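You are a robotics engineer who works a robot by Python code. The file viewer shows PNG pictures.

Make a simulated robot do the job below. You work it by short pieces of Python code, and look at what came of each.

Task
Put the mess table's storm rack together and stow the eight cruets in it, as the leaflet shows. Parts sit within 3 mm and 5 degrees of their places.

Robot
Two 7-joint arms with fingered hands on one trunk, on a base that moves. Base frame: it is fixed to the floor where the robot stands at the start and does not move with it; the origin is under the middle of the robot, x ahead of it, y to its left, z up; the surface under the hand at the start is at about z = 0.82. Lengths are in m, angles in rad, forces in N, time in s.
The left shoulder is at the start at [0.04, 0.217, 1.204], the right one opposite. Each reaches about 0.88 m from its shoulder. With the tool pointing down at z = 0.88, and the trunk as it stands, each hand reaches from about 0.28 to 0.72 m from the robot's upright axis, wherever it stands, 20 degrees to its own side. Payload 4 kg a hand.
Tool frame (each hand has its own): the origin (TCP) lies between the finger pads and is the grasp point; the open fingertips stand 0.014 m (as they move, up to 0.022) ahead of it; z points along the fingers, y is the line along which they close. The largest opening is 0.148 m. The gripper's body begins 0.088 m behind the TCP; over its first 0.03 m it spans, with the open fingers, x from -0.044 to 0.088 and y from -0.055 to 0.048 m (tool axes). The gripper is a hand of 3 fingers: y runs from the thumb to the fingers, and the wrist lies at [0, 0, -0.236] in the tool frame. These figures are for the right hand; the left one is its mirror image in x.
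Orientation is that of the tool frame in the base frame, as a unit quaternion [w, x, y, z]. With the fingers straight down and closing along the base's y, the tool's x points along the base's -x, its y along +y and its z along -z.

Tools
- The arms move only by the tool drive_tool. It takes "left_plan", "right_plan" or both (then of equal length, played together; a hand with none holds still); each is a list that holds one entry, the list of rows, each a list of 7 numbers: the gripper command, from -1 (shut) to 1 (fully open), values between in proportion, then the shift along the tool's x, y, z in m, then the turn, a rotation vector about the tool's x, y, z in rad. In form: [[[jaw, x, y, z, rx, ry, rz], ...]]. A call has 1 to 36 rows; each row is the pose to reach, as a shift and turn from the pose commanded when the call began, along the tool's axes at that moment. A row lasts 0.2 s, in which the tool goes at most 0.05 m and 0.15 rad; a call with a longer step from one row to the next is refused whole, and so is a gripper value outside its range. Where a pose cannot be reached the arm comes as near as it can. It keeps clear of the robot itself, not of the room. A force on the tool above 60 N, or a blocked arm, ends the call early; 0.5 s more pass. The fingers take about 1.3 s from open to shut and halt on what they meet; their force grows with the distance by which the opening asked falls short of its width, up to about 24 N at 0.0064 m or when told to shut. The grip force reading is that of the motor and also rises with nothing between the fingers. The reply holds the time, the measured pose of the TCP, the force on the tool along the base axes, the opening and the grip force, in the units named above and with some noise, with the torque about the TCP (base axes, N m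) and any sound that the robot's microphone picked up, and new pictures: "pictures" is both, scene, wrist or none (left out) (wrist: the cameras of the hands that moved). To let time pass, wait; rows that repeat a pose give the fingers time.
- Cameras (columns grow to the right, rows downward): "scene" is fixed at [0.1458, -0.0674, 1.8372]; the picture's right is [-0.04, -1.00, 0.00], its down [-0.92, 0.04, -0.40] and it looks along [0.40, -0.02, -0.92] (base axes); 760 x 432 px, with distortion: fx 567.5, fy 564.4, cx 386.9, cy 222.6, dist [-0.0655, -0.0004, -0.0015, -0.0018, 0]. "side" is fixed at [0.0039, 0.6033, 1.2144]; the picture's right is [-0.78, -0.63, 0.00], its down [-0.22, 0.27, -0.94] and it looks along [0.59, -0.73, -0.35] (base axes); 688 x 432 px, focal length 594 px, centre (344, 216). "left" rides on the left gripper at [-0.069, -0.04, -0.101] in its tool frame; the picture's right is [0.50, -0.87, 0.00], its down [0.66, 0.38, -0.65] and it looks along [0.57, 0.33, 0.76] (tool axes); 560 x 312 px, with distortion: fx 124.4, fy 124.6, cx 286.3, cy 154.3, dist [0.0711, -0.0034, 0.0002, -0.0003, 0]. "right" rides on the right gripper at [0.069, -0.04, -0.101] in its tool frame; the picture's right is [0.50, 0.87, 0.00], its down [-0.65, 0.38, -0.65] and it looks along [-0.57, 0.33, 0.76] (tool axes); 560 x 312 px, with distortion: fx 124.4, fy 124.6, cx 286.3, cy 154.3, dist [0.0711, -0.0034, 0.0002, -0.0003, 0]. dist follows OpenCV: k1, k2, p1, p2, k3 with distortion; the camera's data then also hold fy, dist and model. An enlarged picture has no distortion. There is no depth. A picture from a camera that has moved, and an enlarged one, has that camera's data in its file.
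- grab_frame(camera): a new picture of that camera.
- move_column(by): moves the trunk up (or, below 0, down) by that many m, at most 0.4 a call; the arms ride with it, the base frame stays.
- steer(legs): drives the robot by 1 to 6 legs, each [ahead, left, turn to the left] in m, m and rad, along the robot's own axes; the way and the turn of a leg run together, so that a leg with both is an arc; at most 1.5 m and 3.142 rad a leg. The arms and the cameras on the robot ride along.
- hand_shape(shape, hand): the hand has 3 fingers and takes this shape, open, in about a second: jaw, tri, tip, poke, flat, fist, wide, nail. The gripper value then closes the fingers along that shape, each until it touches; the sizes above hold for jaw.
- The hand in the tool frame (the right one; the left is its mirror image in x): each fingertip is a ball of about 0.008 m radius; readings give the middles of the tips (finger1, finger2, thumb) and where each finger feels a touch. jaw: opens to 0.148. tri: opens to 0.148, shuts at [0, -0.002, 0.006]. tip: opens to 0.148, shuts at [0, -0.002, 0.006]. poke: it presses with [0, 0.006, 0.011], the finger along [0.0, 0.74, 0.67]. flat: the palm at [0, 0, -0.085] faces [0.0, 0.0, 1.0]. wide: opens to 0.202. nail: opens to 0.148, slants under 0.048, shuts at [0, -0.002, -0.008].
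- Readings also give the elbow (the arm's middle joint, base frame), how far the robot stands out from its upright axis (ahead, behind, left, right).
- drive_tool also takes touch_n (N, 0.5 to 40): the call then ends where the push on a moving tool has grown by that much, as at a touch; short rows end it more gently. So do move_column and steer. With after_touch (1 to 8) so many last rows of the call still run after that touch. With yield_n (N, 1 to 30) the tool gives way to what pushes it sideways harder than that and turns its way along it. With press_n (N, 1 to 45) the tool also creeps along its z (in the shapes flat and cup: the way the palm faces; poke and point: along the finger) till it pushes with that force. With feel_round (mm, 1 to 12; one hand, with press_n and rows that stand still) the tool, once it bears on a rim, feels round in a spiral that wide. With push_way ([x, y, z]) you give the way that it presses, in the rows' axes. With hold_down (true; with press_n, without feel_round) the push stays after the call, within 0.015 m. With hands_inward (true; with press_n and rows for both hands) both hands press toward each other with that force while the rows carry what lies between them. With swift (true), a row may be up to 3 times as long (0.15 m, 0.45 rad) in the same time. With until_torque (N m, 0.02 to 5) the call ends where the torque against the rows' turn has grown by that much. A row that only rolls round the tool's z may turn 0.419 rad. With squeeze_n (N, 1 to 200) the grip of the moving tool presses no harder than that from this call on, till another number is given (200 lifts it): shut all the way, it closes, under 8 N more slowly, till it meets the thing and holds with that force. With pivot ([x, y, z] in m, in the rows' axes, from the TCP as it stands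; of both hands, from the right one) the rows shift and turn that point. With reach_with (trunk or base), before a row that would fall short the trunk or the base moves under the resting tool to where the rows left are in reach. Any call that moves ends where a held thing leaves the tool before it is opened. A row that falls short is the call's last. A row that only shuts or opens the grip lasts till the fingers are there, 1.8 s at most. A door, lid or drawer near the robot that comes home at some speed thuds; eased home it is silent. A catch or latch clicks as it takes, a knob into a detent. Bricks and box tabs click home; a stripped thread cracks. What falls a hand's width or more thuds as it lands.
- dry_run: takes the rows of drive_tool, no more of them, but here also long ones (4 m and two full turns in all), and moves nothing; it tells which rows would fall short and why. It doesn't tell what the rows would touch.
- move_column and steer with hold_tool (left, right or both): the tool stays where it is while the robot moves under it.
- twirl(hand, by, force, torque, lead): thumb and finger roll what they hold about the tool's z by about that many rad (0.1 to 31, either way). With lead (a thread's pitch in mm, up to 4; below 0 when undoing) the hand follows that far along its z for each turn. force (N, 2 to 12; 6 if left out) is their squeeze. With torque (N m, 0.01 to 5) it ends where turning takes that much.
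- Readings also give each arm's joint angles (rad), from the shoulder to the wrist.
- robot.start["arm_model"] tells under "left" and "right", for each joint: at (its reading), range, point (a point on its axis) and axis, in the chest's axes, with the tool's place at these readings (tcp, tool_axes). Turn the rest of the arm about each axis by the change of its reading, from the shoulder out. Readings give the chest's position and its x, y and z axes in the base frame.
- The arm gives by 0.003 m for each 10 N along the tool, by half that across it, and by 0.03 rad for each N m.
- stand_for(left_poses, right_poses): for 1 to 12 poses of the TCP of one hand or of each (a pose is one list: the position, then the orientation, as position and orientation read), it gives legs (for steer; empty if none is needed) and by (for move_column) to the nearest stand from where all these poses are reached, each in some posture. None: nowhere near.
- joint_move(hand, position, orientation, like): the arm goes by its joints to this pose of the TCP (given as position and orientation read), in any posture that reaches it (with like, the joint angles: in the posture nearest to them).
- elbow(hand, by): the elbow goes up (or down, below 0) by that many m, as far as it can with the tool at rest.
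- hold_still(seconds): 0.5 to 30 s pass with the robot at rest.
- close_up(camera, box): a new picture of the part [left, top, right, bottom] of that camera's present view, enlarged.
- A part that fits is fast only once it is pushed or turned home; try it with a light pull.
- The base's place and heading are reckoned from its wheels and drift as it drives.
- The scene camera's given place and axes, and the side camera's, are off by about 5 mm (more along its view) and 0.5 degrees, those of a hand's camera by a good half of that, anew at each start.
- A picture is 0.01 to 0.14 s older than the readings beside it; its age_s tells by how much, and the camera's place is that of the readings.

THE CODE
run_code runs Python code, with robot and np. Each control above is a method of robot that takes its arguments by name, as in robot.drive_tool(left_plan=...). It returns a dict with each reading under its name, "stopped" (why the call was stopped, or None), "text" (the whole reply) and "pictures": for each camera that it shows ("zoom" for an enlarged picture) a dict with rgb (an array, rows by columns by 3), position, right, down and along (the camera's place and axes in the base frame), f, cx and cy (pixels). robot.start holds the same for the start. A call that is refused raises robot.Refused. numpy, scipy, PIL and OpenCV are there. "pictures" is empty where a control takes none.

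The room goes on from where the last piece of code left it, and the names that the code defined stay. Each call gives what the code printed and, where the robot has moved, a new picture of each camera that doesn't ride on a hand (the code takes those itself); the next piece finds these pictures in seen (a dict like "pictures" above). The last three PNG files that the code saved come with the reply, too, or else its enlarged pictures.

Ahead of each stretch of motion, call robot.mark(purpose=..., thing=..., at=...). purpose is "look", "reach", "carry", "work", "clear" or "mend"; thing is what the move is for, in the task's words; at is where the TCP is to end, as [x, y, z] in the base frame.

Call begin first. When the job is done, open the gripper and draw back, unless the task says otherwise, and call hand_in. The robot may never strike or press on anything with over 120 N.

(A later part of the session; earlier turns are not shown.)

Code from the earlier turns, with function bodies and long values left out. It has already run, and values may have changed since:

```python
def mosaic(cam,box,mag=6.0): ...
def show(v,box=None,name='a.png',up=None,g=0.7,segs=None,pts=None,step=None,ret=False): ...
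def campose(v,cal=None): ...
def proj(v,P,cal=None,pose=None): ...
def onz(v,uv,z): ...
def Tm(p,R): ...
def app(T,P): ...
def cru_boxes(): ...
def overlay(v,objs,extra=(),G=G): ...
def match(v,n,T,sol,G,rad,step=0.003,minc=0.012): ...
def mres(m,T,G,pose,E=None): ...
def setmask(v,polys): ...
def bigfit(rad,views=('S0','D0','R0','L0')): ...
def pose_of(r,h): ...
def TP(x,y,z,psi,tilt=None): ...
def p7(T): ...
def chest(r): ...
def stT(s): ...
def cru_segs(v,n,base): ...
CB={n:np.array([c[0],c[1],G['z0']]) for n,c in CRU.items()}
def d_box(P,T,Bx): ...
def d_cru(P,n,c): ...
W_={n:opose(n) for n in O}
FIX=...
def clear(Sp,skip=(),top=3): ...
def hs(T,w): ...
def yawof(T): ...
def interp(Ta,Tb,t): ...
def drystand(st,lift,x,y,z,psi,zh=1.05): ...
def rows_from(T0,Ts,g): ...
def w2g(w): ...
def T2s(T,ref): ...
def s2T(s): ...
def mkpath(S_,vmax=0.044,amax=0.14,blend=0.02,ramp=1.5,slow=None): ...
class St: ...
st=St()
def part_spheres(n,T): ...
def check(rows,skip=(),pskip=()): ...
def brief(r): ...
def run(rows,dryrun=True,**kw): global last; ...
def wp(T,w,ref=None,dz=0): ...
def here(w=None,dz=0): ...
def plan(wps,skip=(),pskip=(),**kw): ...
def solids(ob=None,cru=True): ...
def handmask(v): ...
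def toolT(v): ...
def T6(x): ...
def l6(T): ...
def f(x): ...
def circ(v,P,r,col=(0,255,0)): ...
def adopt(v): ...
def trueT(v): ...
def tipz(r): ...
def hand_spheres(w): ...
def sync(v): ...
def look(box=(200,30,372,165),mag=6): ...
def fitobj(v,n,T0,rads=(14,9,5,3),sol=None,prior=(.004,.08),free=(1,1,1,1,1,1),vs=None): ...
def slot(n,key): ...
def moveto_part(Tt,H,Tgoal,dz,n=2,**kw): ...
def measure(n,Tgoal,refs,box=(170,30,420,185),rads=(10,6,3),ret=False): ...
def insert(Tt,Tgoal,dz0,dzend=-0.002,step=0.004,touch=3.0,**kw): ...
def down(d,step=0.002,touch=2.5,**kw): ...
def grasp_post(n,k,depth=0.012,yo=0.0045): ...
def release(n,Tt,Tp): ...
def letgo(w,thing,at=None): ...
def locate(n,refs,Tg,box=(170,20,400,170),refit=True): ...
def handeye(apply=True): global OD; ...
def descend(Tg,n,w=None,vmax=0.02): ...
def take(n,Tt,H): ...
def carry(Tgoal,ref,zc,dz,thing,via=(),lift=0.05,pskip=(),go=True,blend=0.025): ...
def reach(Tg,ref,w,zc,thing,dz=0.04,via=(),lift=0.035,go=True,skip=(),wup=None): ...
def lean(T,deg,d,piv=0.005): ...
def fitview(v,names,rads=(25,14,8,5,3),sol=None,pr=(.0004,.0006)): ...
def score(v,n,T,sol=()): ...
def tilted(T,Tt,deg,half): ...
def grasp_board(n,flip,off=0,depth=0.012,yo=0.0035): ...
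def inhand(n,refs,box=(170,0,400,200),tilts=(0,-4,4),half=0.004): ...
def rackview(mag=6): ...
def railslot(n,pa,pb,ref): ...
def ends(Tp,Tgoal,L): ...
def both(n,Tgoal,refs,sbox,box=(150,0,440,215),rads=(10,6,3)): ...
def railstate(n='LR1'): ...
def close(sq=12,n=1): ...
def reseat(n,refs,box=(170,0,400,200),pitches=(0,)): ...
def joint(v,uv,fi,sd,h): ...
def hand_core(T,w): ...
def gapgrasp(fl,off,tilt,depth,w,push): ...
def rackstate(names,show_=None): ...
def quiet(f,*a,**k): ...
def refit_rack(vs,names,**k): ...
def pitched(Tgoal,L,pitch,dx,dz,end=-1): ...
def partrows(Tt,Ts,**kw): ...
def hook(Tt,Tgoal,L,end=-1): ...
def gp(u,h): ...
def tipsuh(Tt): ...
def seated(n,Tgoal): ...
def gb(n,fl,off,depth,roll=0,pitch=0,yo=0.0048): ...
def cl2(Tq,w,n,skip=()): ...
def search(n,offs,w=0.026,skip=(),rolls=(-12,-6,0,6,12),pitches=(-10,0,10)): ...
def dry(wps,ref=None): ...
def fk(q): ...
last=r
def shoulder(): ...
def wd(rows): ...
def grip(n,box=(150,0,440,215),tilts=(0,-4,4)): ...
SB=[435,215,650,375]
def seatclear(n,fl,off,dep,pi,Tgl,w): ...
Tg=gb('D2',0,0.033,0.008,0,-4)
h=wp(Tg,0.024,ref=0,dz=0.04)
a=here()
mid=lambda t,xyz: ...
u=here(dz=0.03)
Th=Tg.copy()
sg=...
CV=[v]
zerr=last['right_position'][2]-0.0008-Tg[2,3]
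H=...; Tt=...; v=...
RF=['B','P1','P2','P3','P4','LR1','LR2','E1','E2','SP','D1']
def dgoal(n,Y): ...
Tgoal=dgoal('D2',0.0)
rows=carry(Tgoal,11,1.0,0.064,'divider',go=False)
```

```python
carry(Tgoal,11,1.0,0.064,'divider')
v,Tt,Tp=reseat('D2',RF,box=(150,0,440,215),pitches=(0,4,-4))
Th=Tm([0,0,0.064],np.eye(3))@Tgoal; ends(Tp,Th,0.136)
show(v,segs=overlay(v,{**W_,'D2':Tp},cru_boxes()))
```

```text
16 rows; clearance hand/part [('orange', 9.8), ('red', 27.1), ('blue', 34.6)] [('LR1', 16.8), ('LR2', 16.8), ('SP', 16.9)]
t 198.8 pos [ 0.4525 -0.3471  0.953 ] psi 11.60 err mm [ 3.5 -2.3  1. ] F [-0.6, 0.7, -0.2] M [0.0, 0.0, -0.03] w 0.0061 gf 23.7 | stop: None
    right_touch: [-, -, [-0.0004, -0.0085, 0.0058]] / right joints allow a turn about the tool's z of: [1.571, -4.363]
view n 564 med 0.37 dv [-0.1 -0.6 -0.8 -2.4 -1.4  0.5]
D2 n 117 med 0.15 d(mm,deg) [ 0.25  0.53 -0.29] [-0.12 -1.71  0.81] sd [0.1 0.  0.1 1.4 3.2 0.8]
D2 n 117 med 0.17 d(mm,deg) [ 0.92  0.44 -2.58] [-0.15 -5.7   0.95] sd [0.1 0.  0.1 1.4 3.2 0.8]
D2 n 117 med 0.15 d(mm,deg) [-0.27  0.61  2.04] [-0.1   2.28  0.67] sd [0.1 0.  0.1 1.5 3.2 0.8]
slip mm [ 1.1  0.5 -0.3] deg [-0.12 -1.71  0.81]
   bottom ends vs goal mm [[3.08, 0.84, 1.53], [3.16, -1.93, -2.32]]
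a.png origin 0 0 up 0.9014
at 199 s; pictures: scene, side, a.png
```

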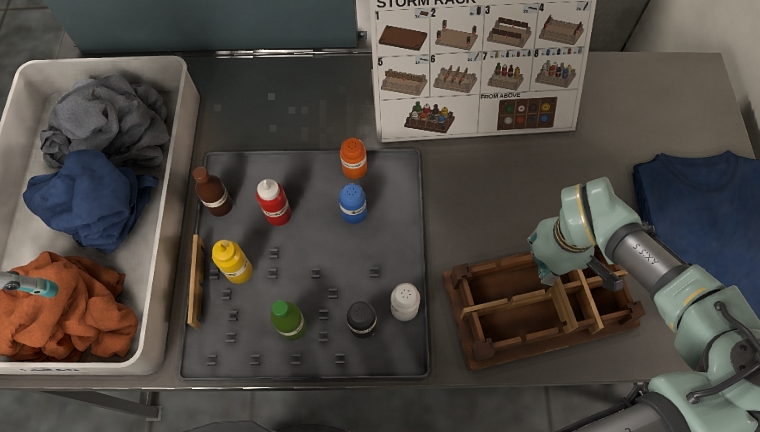

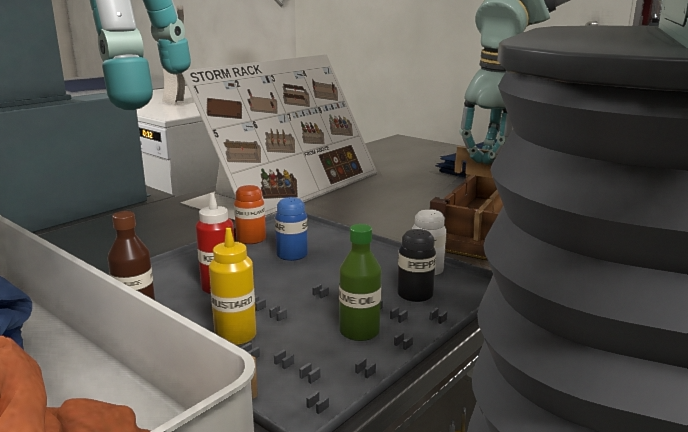

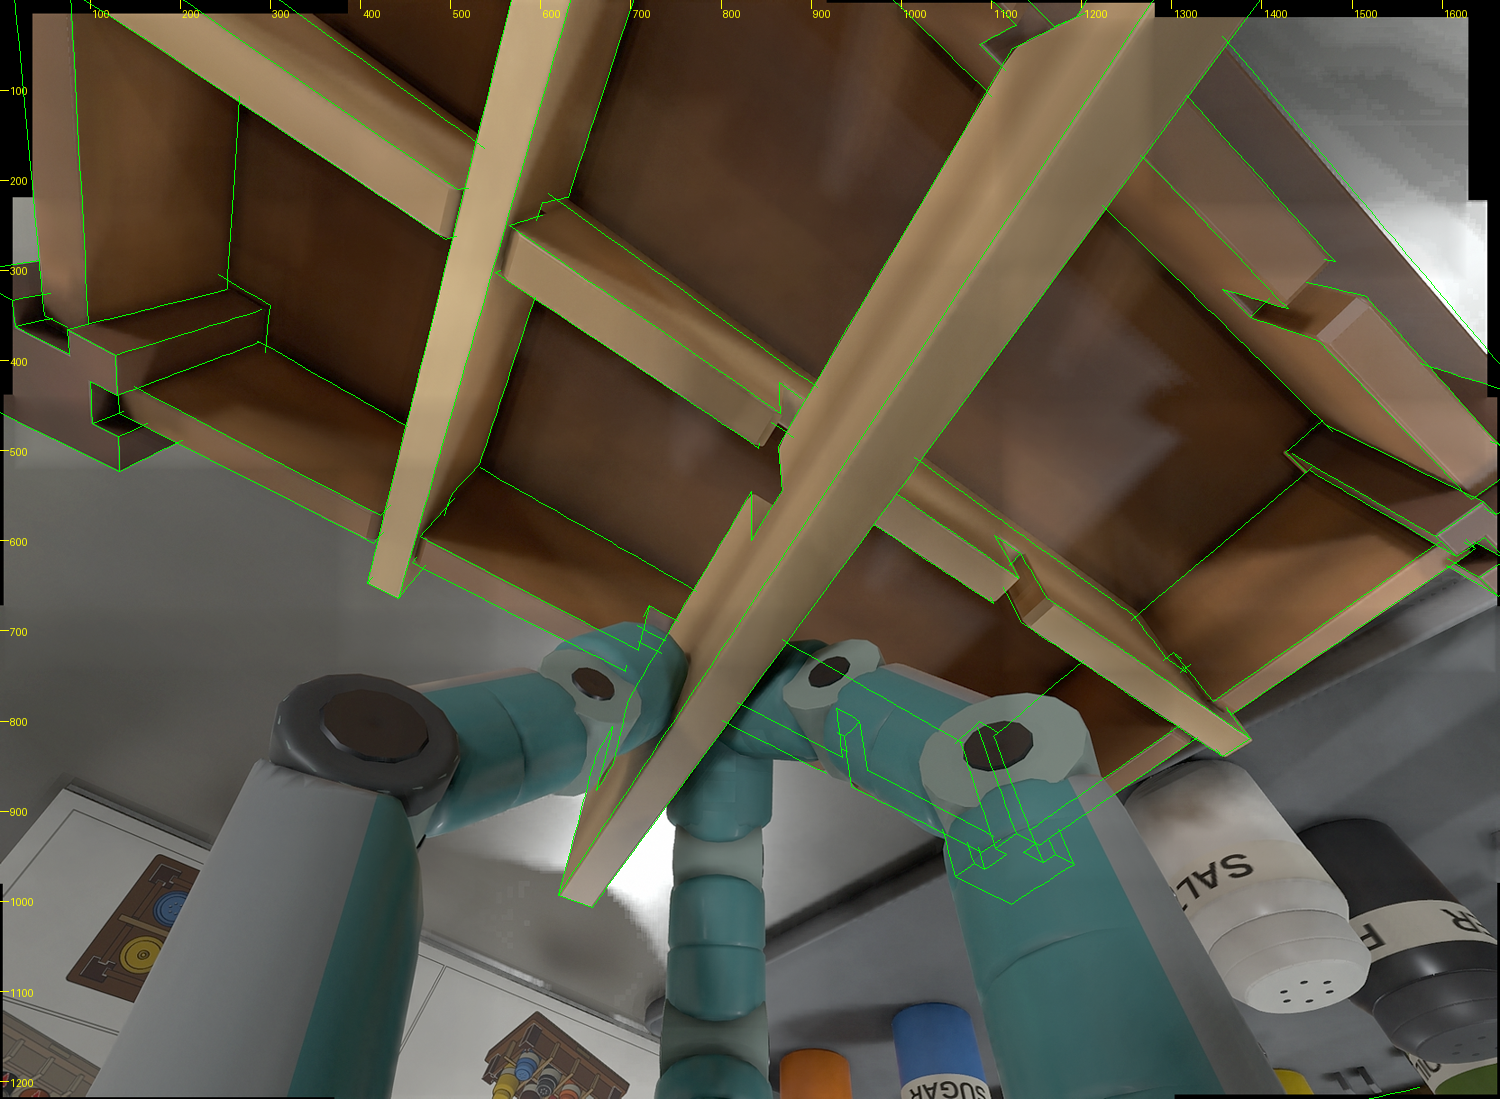

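```python
moveto_part(Tt,st.held[1],Tgoal,0.051)
Th=Tm([0,0,0.051],np.eye(3))@Tgoal
v,vs,Tt,Tp=both('D2',Th,RF,SB,box=(150,0,440,215))
show(vs,segs=overlay(vs,{**W_,'D2':Tp},cru_boxes()),box=(400,50,1200,900),up=1.2)
```

```text
t 199.6 pos [ 0.4507 -0.3491  0.9391] psi 10.21 err mm [ 1.3 -3.4  0.8] F [1.2, -0.3, -1.1] M [0.02, -0.03, 0.0] w 0.0061 gf 24.6 | stop: None
    right_touch: [-, -, [0.0001, -0.0081, 0.006]] / right joints allow a turn about the tool's z of: [1.571, -4.363]
view n 529 med 0.34 dv [-1.4 -0.5 -0.8 -0.5  0.3 -0.5]
D2 n 117 med 0.15 d(mm,deg) [ 0.01 -0.01 -0.  ] [ 0.02 -0.03  0.01] sd [0.1 0.  0.2 1.3 3.9 0.9]
part vs goal mm [-0.3  -0.55 -0.53] deg [-0.17 -0.08 -0.25]
   bottom ends vs goal mm [[-0.3, -0.91, -0.41], [-0.3, -0.19, -0.65]]
D2 n 246 med 0.35 d(mm,deg) [ 0.28 -0.02  0.03] [0.09 0.24 0.06] sd [0.1 0.  0.1 1.1 1.8 0.5]
   bottom ends vs goal mm [[-0.14, -0.79, -0.73], [-0.14, -0.25, -0.27]]
a.png origin 400 50 up 1.2
at 200 s; pictures: scene, side, a.png
```

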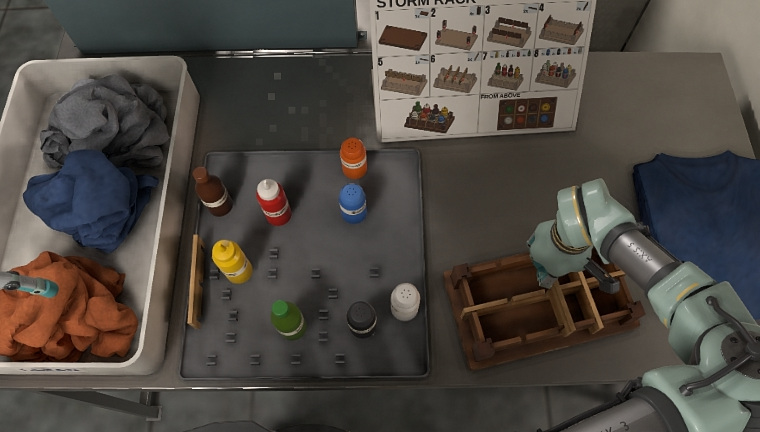

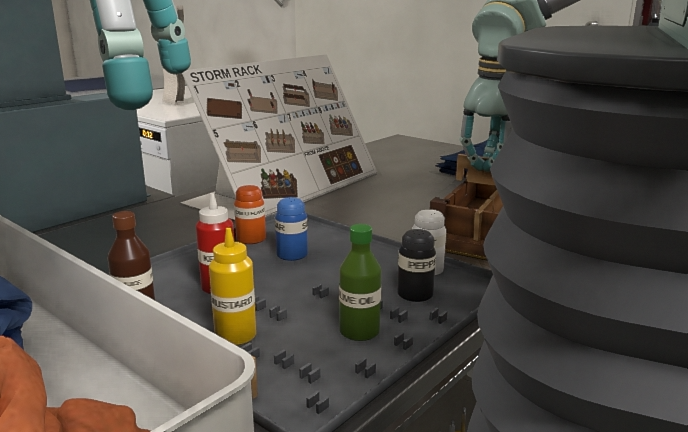

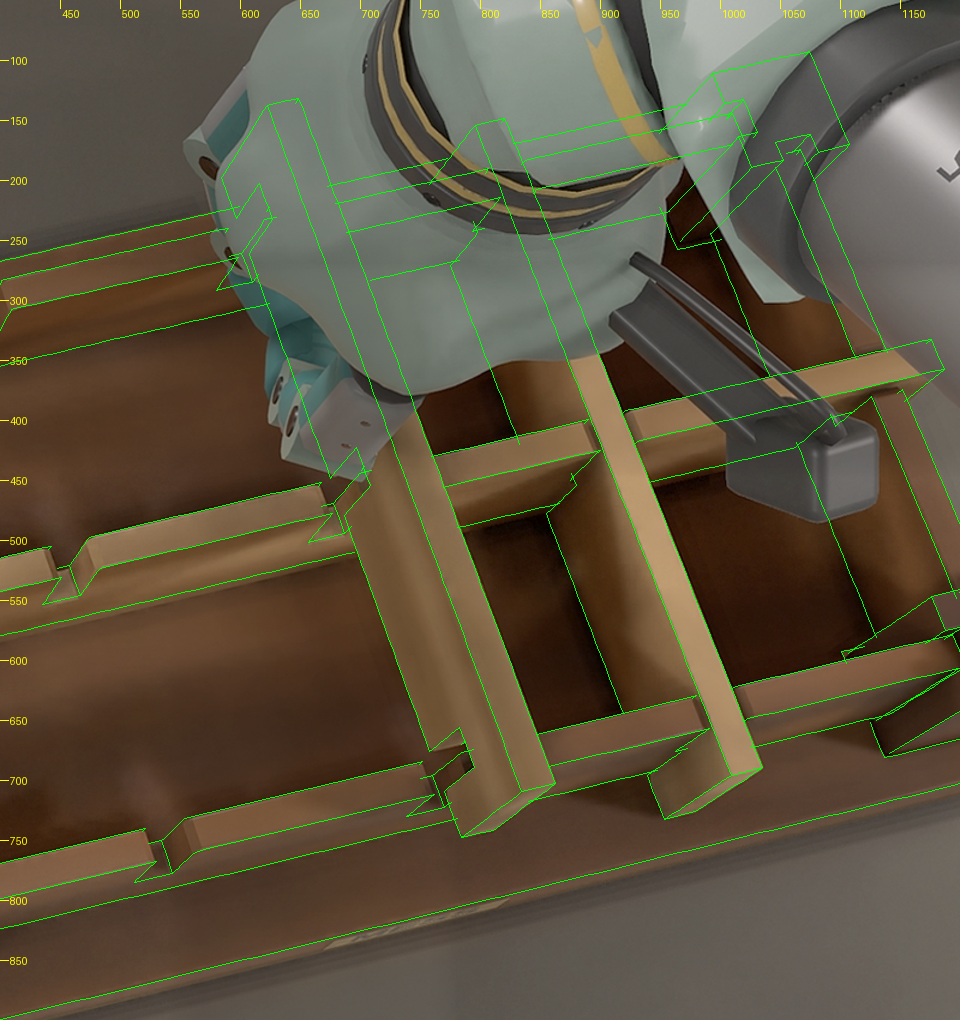

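```python
def short(Tgoal,w,thr=-1.0):
    Te=Tgoal@np.linalg.inv(st.held[1])
    for dz in np.arange(0,0.03,0.0005):
        if clear(hand_core(Tm([0,0,dz],np.eye(3))@Te,w),[],1)[0][1]>thr: return dz
d0=short(Tgoal,0.008); d1=short(Tgoal,0.026); print(d0,d1)
insert(Tt,Tgoal,0.049,d0+0.0005,step=0.005,touch=2.5)
v,vs,Tt,Tp=both('D2',Tgoal,RF,SB,box=(150,0,440,215))
show(vs,segs=overlay(vs,{**W_,'D2':Tp},cru_boxes()),box=(400,50,1200,900),up=1.2)
```

```text
0.006500000000000001 0.0125
t 202.1 pos [ 0.4505 -0.3494  0.8957] psi 10.21 err mm [ 1.5 -3.6  1.3] F [-0.6, -0.5, -0.1] M [-0.02, -0.05, 0.0] w 0.0061 gf 24.1 | stop: None
    right_touch: [-, -, [-0.0004, -0.0074, 0.0057]] / right joints allow a turn about the tool's z of: [1.396, -4.363]
view n 338 med 0.59 dv [ 1.6 -0.7 -1.1  0.9  1.2 -0.1]
D2 n 67 med 0.17 d(mm,deg) [-0.11  0.01 -0.34] [-0.14 -0.79 -0.06] sd [0.1 0.1 0.5 2.5 6.5 2.1]
part vs goal mm [ 0.88 -0.07  6.65] deg [-0.11 -0.54 -0.19]
   bottom ends vs goal mm [[0.88, -0.35, 7.44], [0.88, 0.22, 5.86]]
D2 n 132 med 0.32 d(mm,deg) [-1.32 -0.15  0.56] [ 0.05 -0.31 -0.08] sd [0.1 0.  0.1 1.4 2.2 0.7]
   bottom ends vs goal mm [[-0.29, -0.58, 8.44], [-0.27, 0.22, 5.95]]
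a.png origin 400 50 up 1.2
at 202 s; pictures: scene, side, a.png
```

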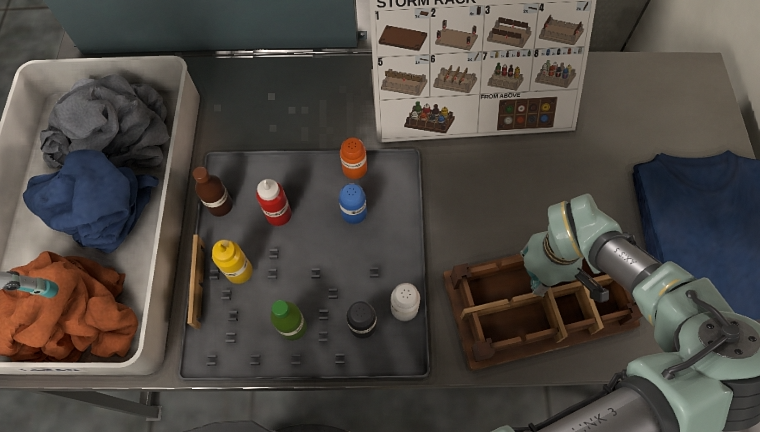

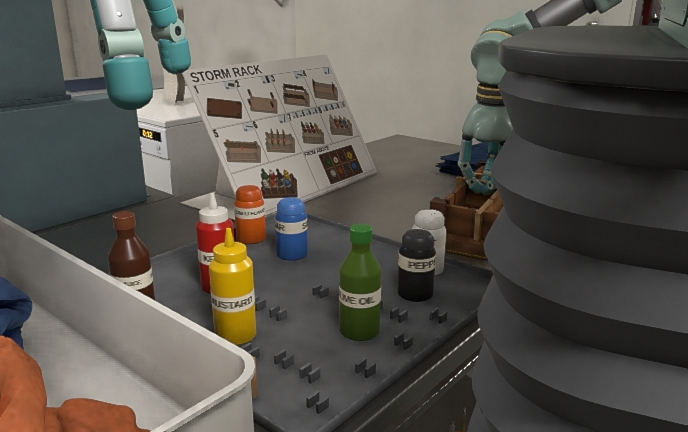

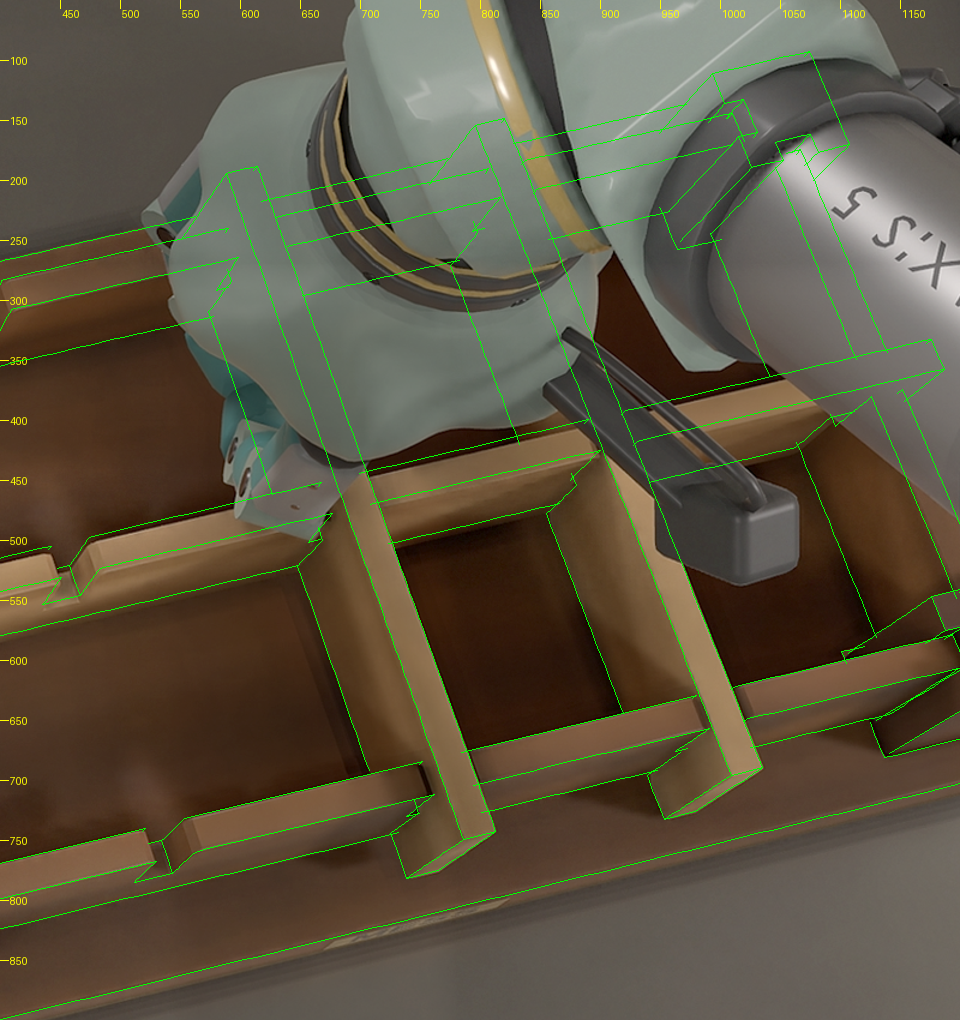

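```python
def settle(n,Tt,Tgoal,dz=0.005):
    release(n,Tt,Tgoal)
    robot.mark(purpose='clear',thing='divider',at=[float(x) for x in here(dz=0.03)[:3]])
    run([here(w=0.026,dz=dz)],dryrun=False); print(last['right_fingertips'])
    v=look((150,0,440,230)); fitview(v,[k for k in W_ if k not in (n,'SP')],rads=(8,5,3)); Tt=trueT(v); st.cmd=T2s(Tt,st.cmd[3])
    Tp=fitobj(v,n,Tgoal,rads=(14,8,5,3),sol=solids({k:T for k,T in W_.items() if k!=n})); ends(Tp,Tgoal,0.136)
    show(v,segs=overlay(v,{**W_,n:Tp},cru_boxes())); return v,Tt,Tp
v,Tt,Tp=settle('D2',Tt,Tgoal)
```

```text
t 202.8 pos [ 0.4505 -0.3492  0.9005] psi 10.33 err mm [ 0.7 -3.4  1.2] F [-0.1, 1.1, 0.0] M [0.0, 0.0, -0.01] w 0.0124 gf 0.1 | stop: None
    right_touch: [[0.0058, 0.0018, 0.0042], [-0.0061, 0.0022, 0.0049], -] / right joints allow a turn about the tool's z of: [1.396, -4.363]
[[0.0075, 0.0076, 0.0034], [-0.0071, 0.0075, 0.0052], [0.0004, -0.0155, 0.0059]]
view n 263 med 0.43 dv [-0.3 -0.7 -1.8 -0.9 -0.7  1.1]
D2 n 65 med 0.19 d(mm,deg) [-0.88  0.27  0.06] [ 0.62 -0.22 -0.37] sd [0.1 0.  0.2 2.7 4.9 1.2]
   bottom ends vs goal mm [[-0.77, 0.16, 0.32], [-0.76, 1.04, -0.19]]
a.png origin 0 0 up 0.8423
at 203 s; pictures: scene, side, a.png
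```

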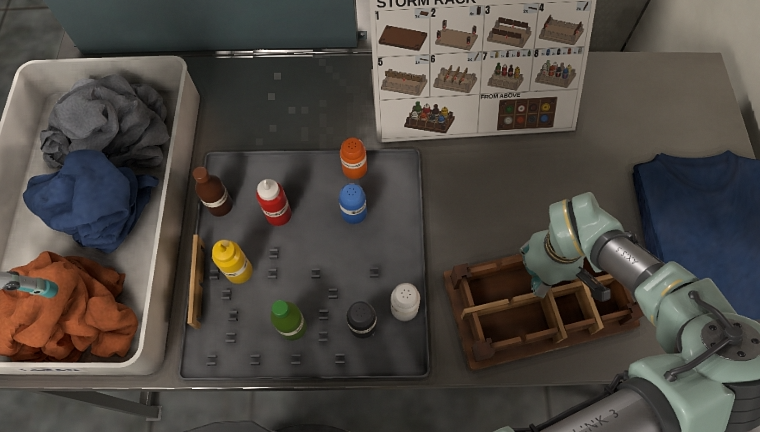

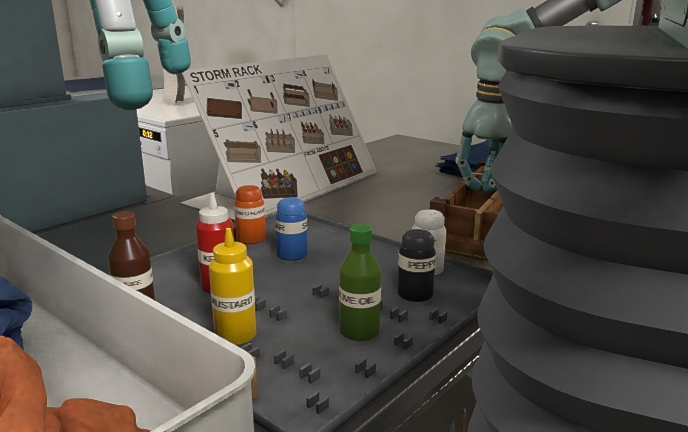

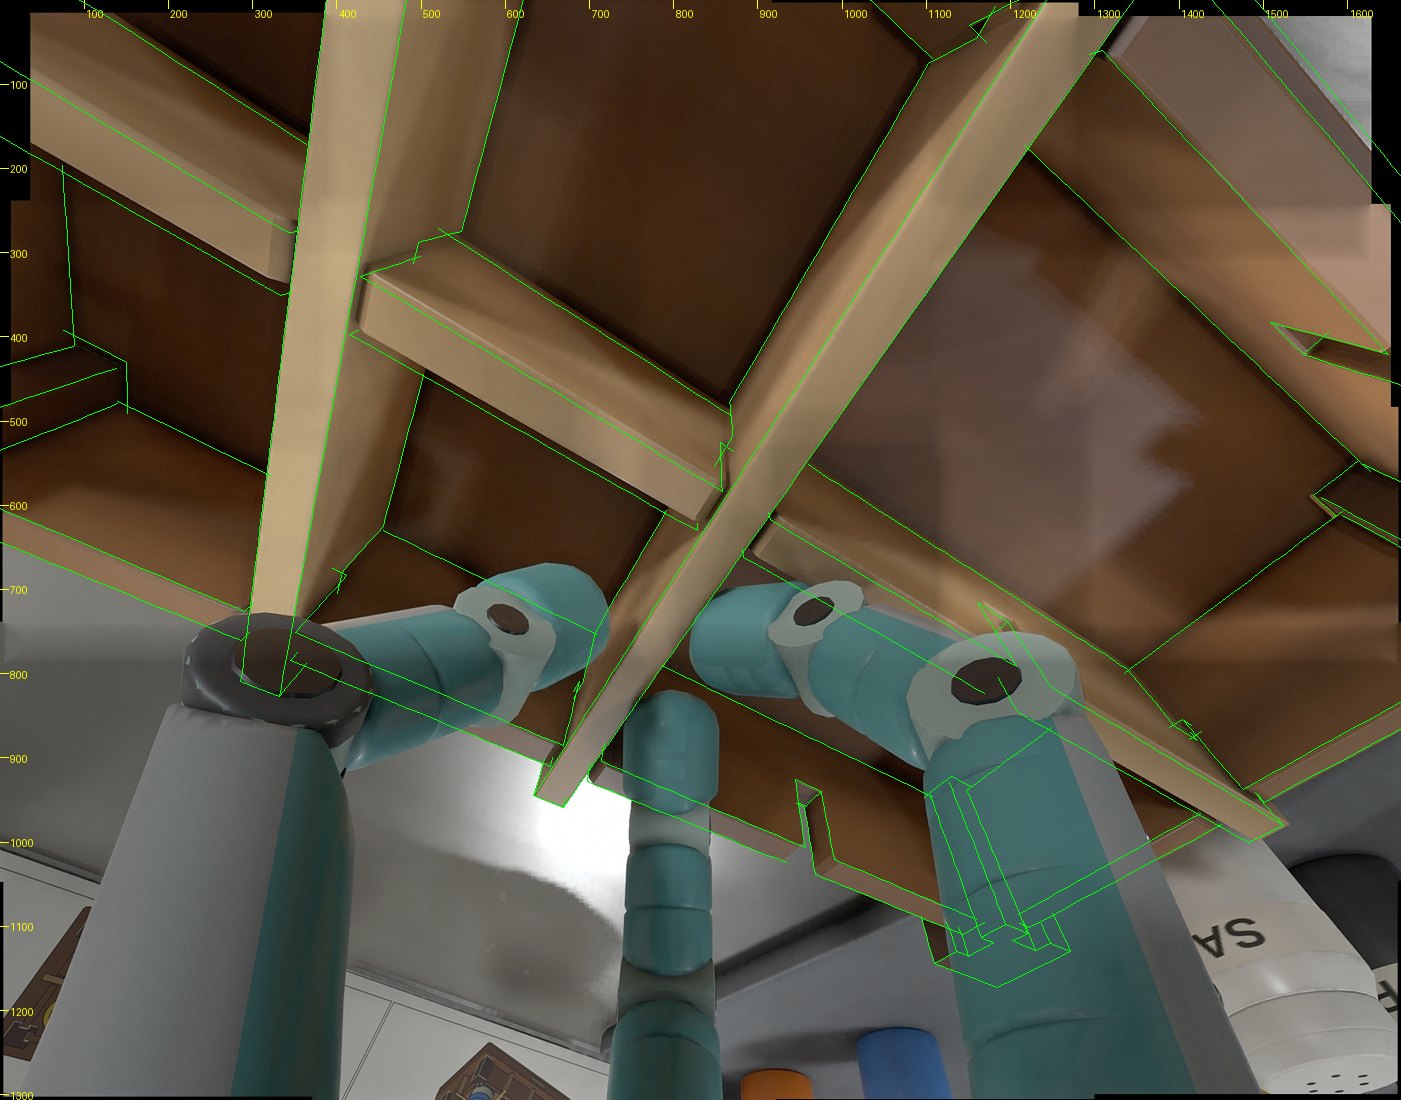

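```python
W_['D2']=Tgoal@Tm([-0.0005,0.0003,0],np.eye(3))
Tg=gb('D3',0,-0.034,0.008,3,0); print(cl2(Tg,0.024,'D3'))
rows=reach(Tg,1,0.024,1.0,'divider',dz=0.04,go=False); print(wd(rows))
reach(Tg,1,0.024,1.0,'divider',dz=0.04)
Th=Tg.copy(); Th[2,3]+=0.04
v,Tt=locate('D3',[],Th,box=(120,0,460,230)); CV.append(v)
sg=overlay(v,W_,cru_boxes())
for c in ('yellow','brown','red'): sg+=cru_segs(v,c,CB[c])
print(FIX['basket'])
show(v,segs=sg)
```

```text
[('basket', 8.3), ('basket', 10.8)]
20 rows; clearance hand/part [('SP', 1.9), ('D2', 4.0), ('LR1', 4.7)] []
[0.48  0.469 0.452 0.429 0.409 0.392 0.378 0.369 0.364 0.364 0.367 0.376 0.388 0.404 0.423 0.446 0.471 0.49  0.501 0.507]
20 rows; clearance hand/part [('SP', 1.9), ('D2', 4.0), ('LR1', 4.7)] []
t 208.4 pos [0.4398 0.2721 0.9122] psi 1.72 err mm [-0.5 -2.4  4.1] F [0.0, -0.7, 0.1] M [0.0, -0.01, 0.02] w 0.0263 gf 0.0 | stop: None
    right joints allow a turn about the tool's z of: [0.524, -5.934]
view n 136 med 0.18 dv [-0.2 -0.6  0.1  0.   0.  -0.6]
tool vs grasp mm [ 2.   0.9 -3.8] deg [-0.32 -0.03 -0.25]
(array([[ 0.9996,  0.029 ,  0.    ,  0.6   ],
       [-0.029 ,  0.9996, -0.    ,  0.309 ],
       [-0.    ,  0.    ,  1.    ,  0.82  ],
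       [ 0.    ,  0.    ,  0.    ,  1.    ]]), array([[[-0.3  ,  0.006,  0.   ],
        [ 0.29 ,  0.4  ,  0.12 ]]]))
a.png origin 0 0 up 0.7821
at 208 s; pictures: scene, side, a.png
```

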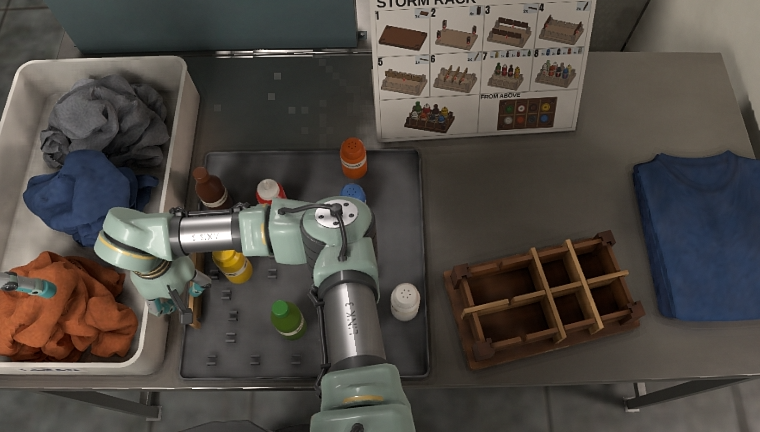

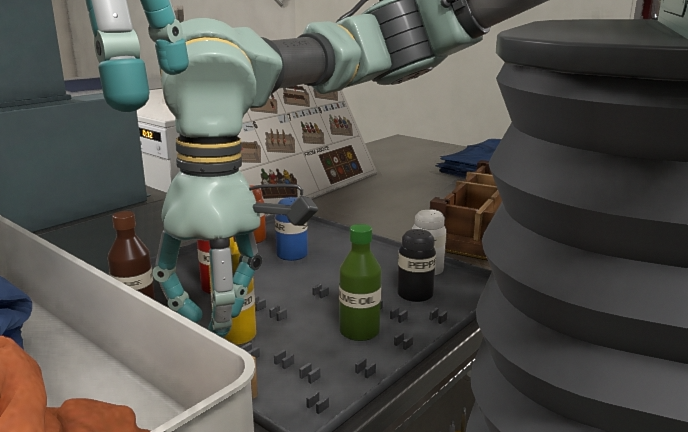

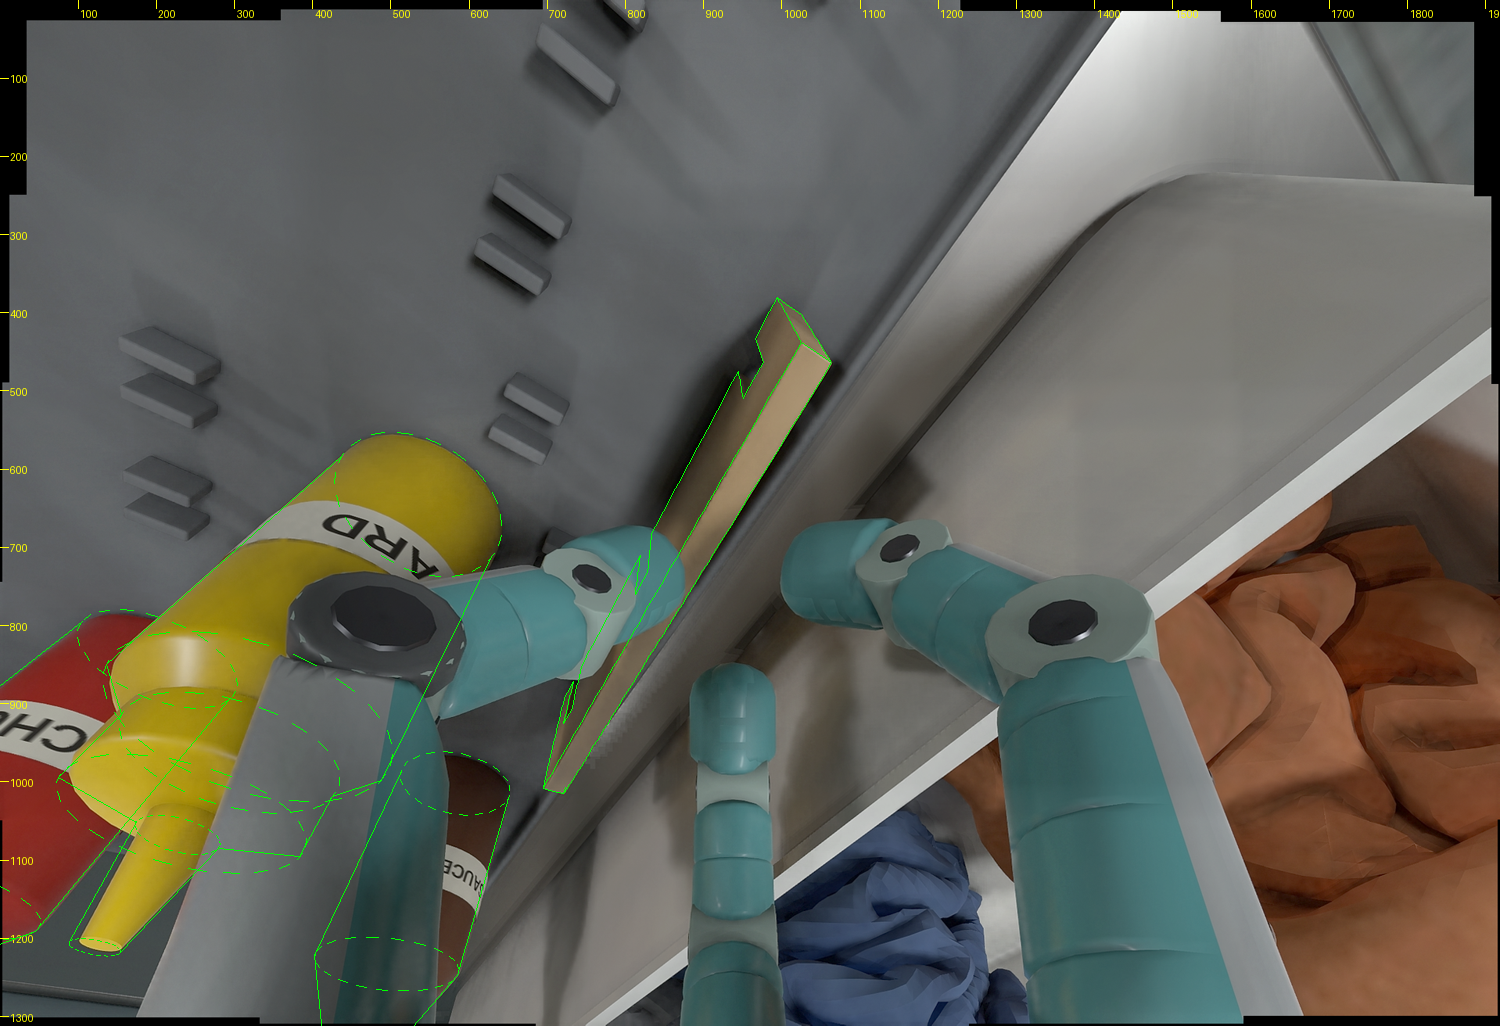

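```python
Tb,Bb=FIX['basket']; P=app(Tb,[[x,0.006,0.12] for x in np.linspace(-0.28,0.1,20)]); uv=proj(v,P)
vs=mosaic('scene',[130,60,230,380])
show(v,segs=[(uv[i],uv[i+1]) for i in range(19)],box=(700,200,1918,1300),name='a.png',up=0.8)
```

```text
a.png origin 700 200 up 0.8
at 208 s; pictures: a.png
```

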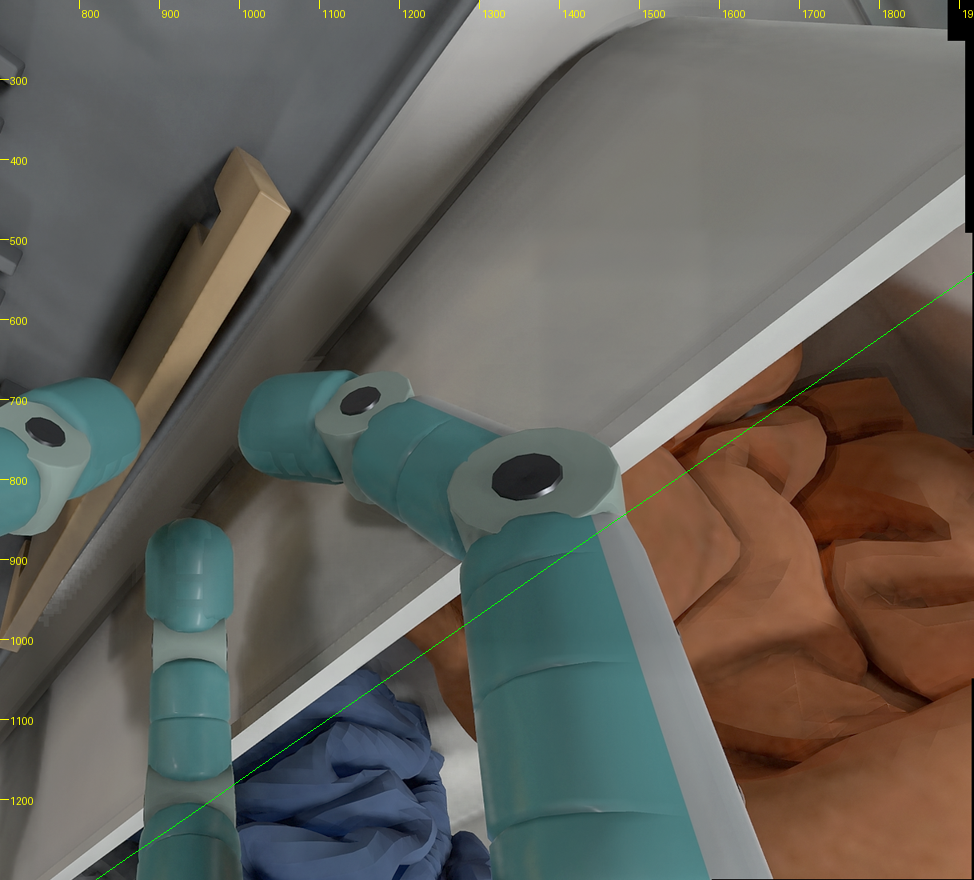

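```python
uv=proj(vs,P); show(vs,segs=[(uv[i],uv[i+1]) for i in range(19)],name='a.png',up=0.62)
# plane through the hand camera and the rim's outer top edge
p0,A=campose(v); a1=onz(v,(1905,421),0.93); a2=onz(v,(800,1272),0.93); nrm=np.cross(a1-p0,a2-p0); nrm/=np.linalg.norm(nrm)
for z in (0.92,0.925,0.93,0.935,0.94): 
    a1=onz(v,(1905,421),z); a2=onz(v,(800,1272),z); print(z,a1.round(4),a2.round(4),proj(vs,[a1,a2]).round(0).tolist())
```

```text
a.png origin 0 0 up 0.62
0.92 [0.3353 0.3324 0.92  ] [0.6005 0.3261 0.92  ] [[140.0, 1780.0], [284.0, 884.0]]
0.925 [0.3377 0.3264 0.925 ] [0.5874 0.3205 0.925 ] [[156.0, 1767.0], [291.0, 917.0]]
0.93 [0.34   0.3205 0.93  ] [0.5742 0.315  0.93  ] [[172.0, 1753.0], [298.0, 949.0]]
0.935 [0.3424 0.3146 0.935 ] [0.5611 0.3094 0.935 ] [[188.0, 1740.0], [306.0, 983.0]]
0.94 [0.3448 0.3087 0.94  ] [0.5479 0.3039 0.94  ] [[204.0, 1726.0], [313.0, 1017.0]]
at 208 s; pictures: a.png
```

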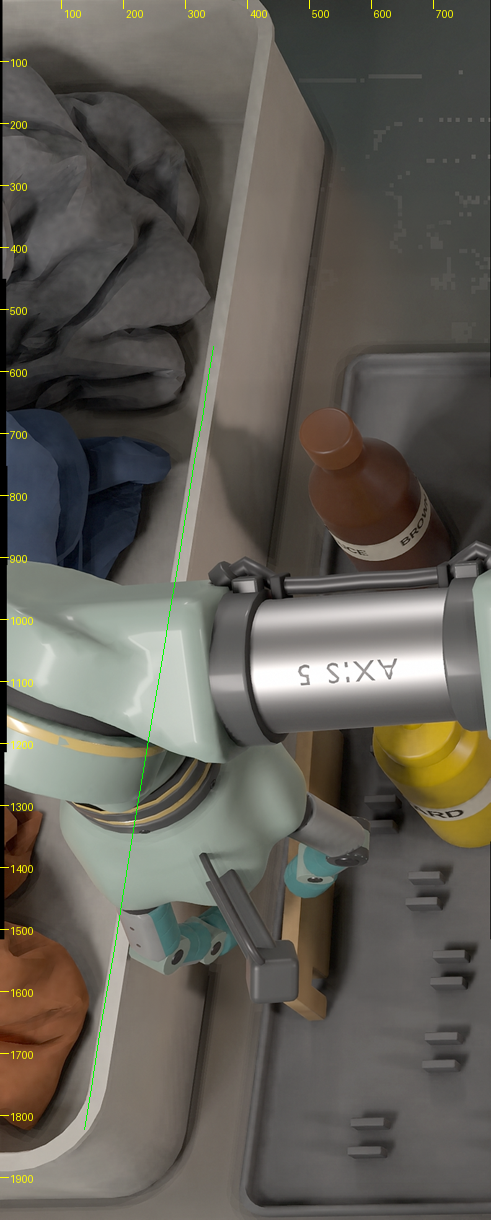

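```python
Bb2=Bb.copy(); Bb2[0,0,1]=0.0045; Bb2[0,1,2]=0.111; FIX['basket']=(Tb,Bb2); print(cl2(Tg,0.026,'D3'))
descend(Tg,'D3')
zerr=last['right_position'][2]-0.0003-Tg[2,3]; print('z err',zerr)
if abs(zerr)<0.0022:
    close(200)
    v,Tt,Tp,H=grip('D3',box=(150,0,440,215)); CV.append(v)
    show(v,segs=overlay(v,{**W_,'D3':Tp},cru_boxes()))
```

```text
[('basket', 6.4), ('basket', 8.9)]
4 rows; clearance hand/part [('basket', 6.8), ('yellow', 25.6), ('green', 97.4)] []
t 209.6 pos [0.4403 0.2708 0.8662] psi 1.72 err mm [ 0.  -3.7 -1.9] F [-0.5, -0.2, 0.6] M [-0.02, 0.01, 0.01] w 0.0263 gf 0.1 | stop: None
    right joints allow a turn about the tool's z of: [0.524, -5.934]
z err -0.002174189269764315
t 210.8 pos [0.4402 0.271  0.8666] psi 1.72 err mm [-0.1 -3.5 -1.5] F [-0.6, 0.4, 0.5] M [0.01, -0.02, 0.02] w 0.0096 gf 8.4 | stop: None
    right_mean force: [-0.15, -0.26, 0.12] / right_touch: [[0.0077, -0.0007, 0.0075], -, [0.0002, -0.0087, 0.0058]] / right joints allow a turn about the tool's z of: [0.524, -5.934]
[[0.0084, 0.0061, 0.0067], [-0.0118, 0.0067, 0.0056], [0.0003, -0.0159, 0.0068]]
D3 n 196 med 0.17 d(mm,deg) [ 0.98 -0.29  0.49] [ 2.26 -0.05 -0.16] sd [0.  0.1 0.2 1.4 1.7 0.6]
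D3 n 196 med 0.17 d(mm,deg) [0.98 0.1  0.48] [ 6.26 -0.05 -0.17] sd [0.  0.1 0.2 1.4 1.7 0.6]
D3 n 196 med 0.17 d(mm,deg) [ 0.98 -0.67  0.52] [-1.73 -0.06 -0.16] sd [0.  0.1 0.2 1.4 1.8 0.5]
[166, 166, 166] vs plan mm [1.  0.9 0.5] deg [ 2.26 -0.05 -0.16]
tips in part frame [[-0.0434, 0.0114, 0.0372], [-0.0232, 0.0121, 0.0383], [-0.0352, -0.0105, 0.0368]]
a.png origin 0 0 up 0.9014
at 211 s; pictures: scene, side, a.png
```

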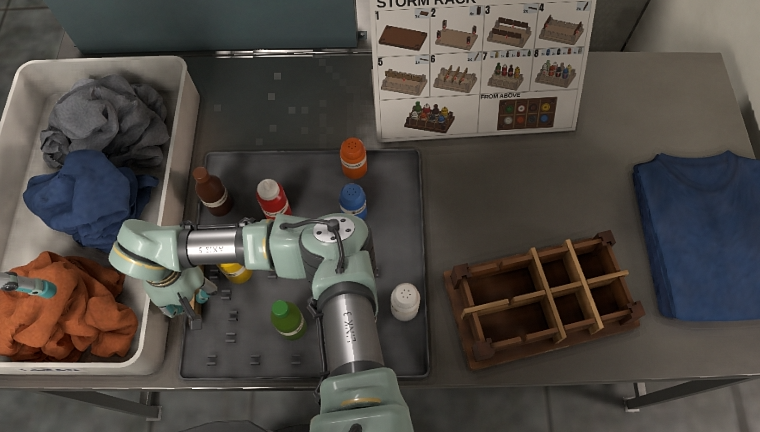

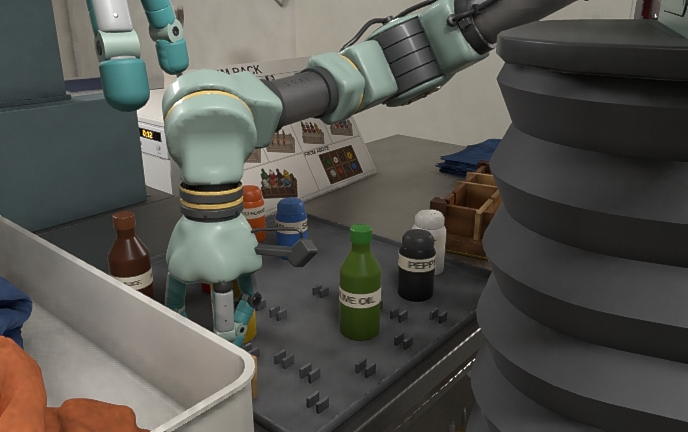

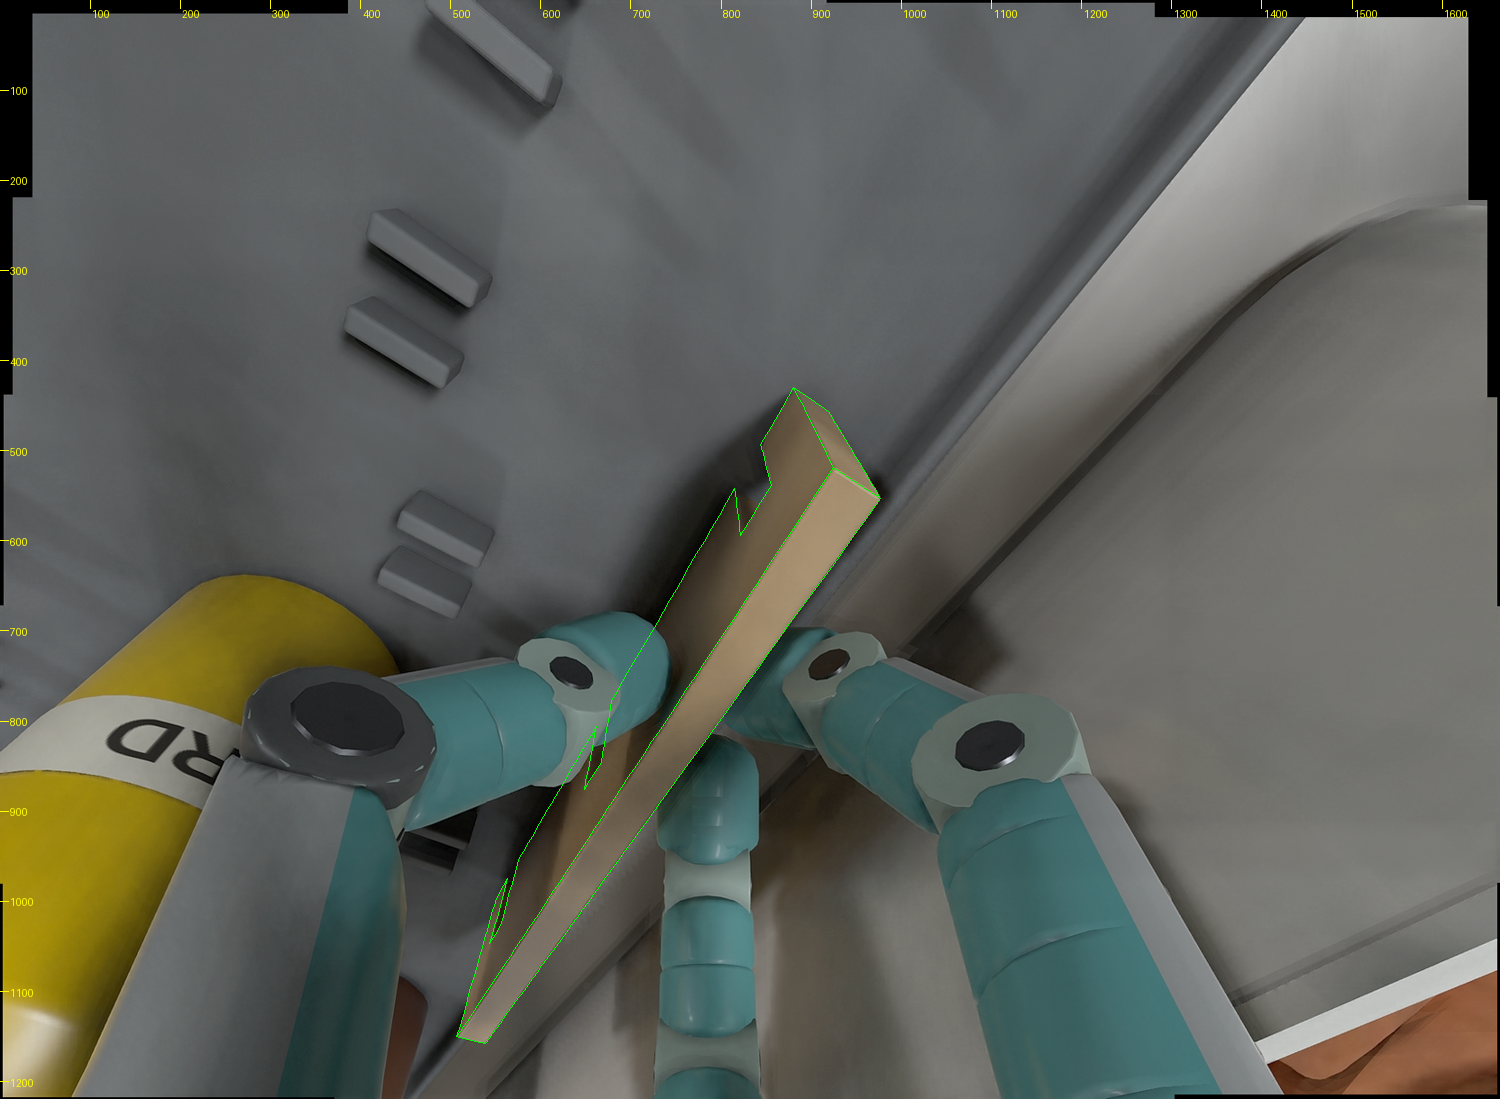

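```python
r=robot.grab_frame(camera='right'); print(r['text'][:1500])
RF=['B','P1','P2','P3','P4','LR1','LR2','E1','E2','SP','D1','D2']
W_['SP']=W_['SP']@Tm([0,0.0015,0],np.eye(3))
vs=rackstate(RF[1:],'b.png')
```

```text
taken
P1 [  68.8 -136.2] 90.3 | P2 [ 68.9 135.5] 179.8 | P3 [ -68.1 -136.1] 0.1 | P4 [-67.8 135.7] -89.7 | LR1 [68.4 -0.4] 90.0 | LR2 [-67.5  -0.3] -90.1 | E1 [   0.8 -136.1] -0.1 | E2 [  0.9 135.5] -0.0 | SP [ 0.2 -0.2] 90.0 | D1 [  0.5 -68. ] 0.1 | D2 [ 0.3 -0.3] -0.2 | 
b.png origin 0 0 up 1.0
at 211 s; pictures: b.png
```

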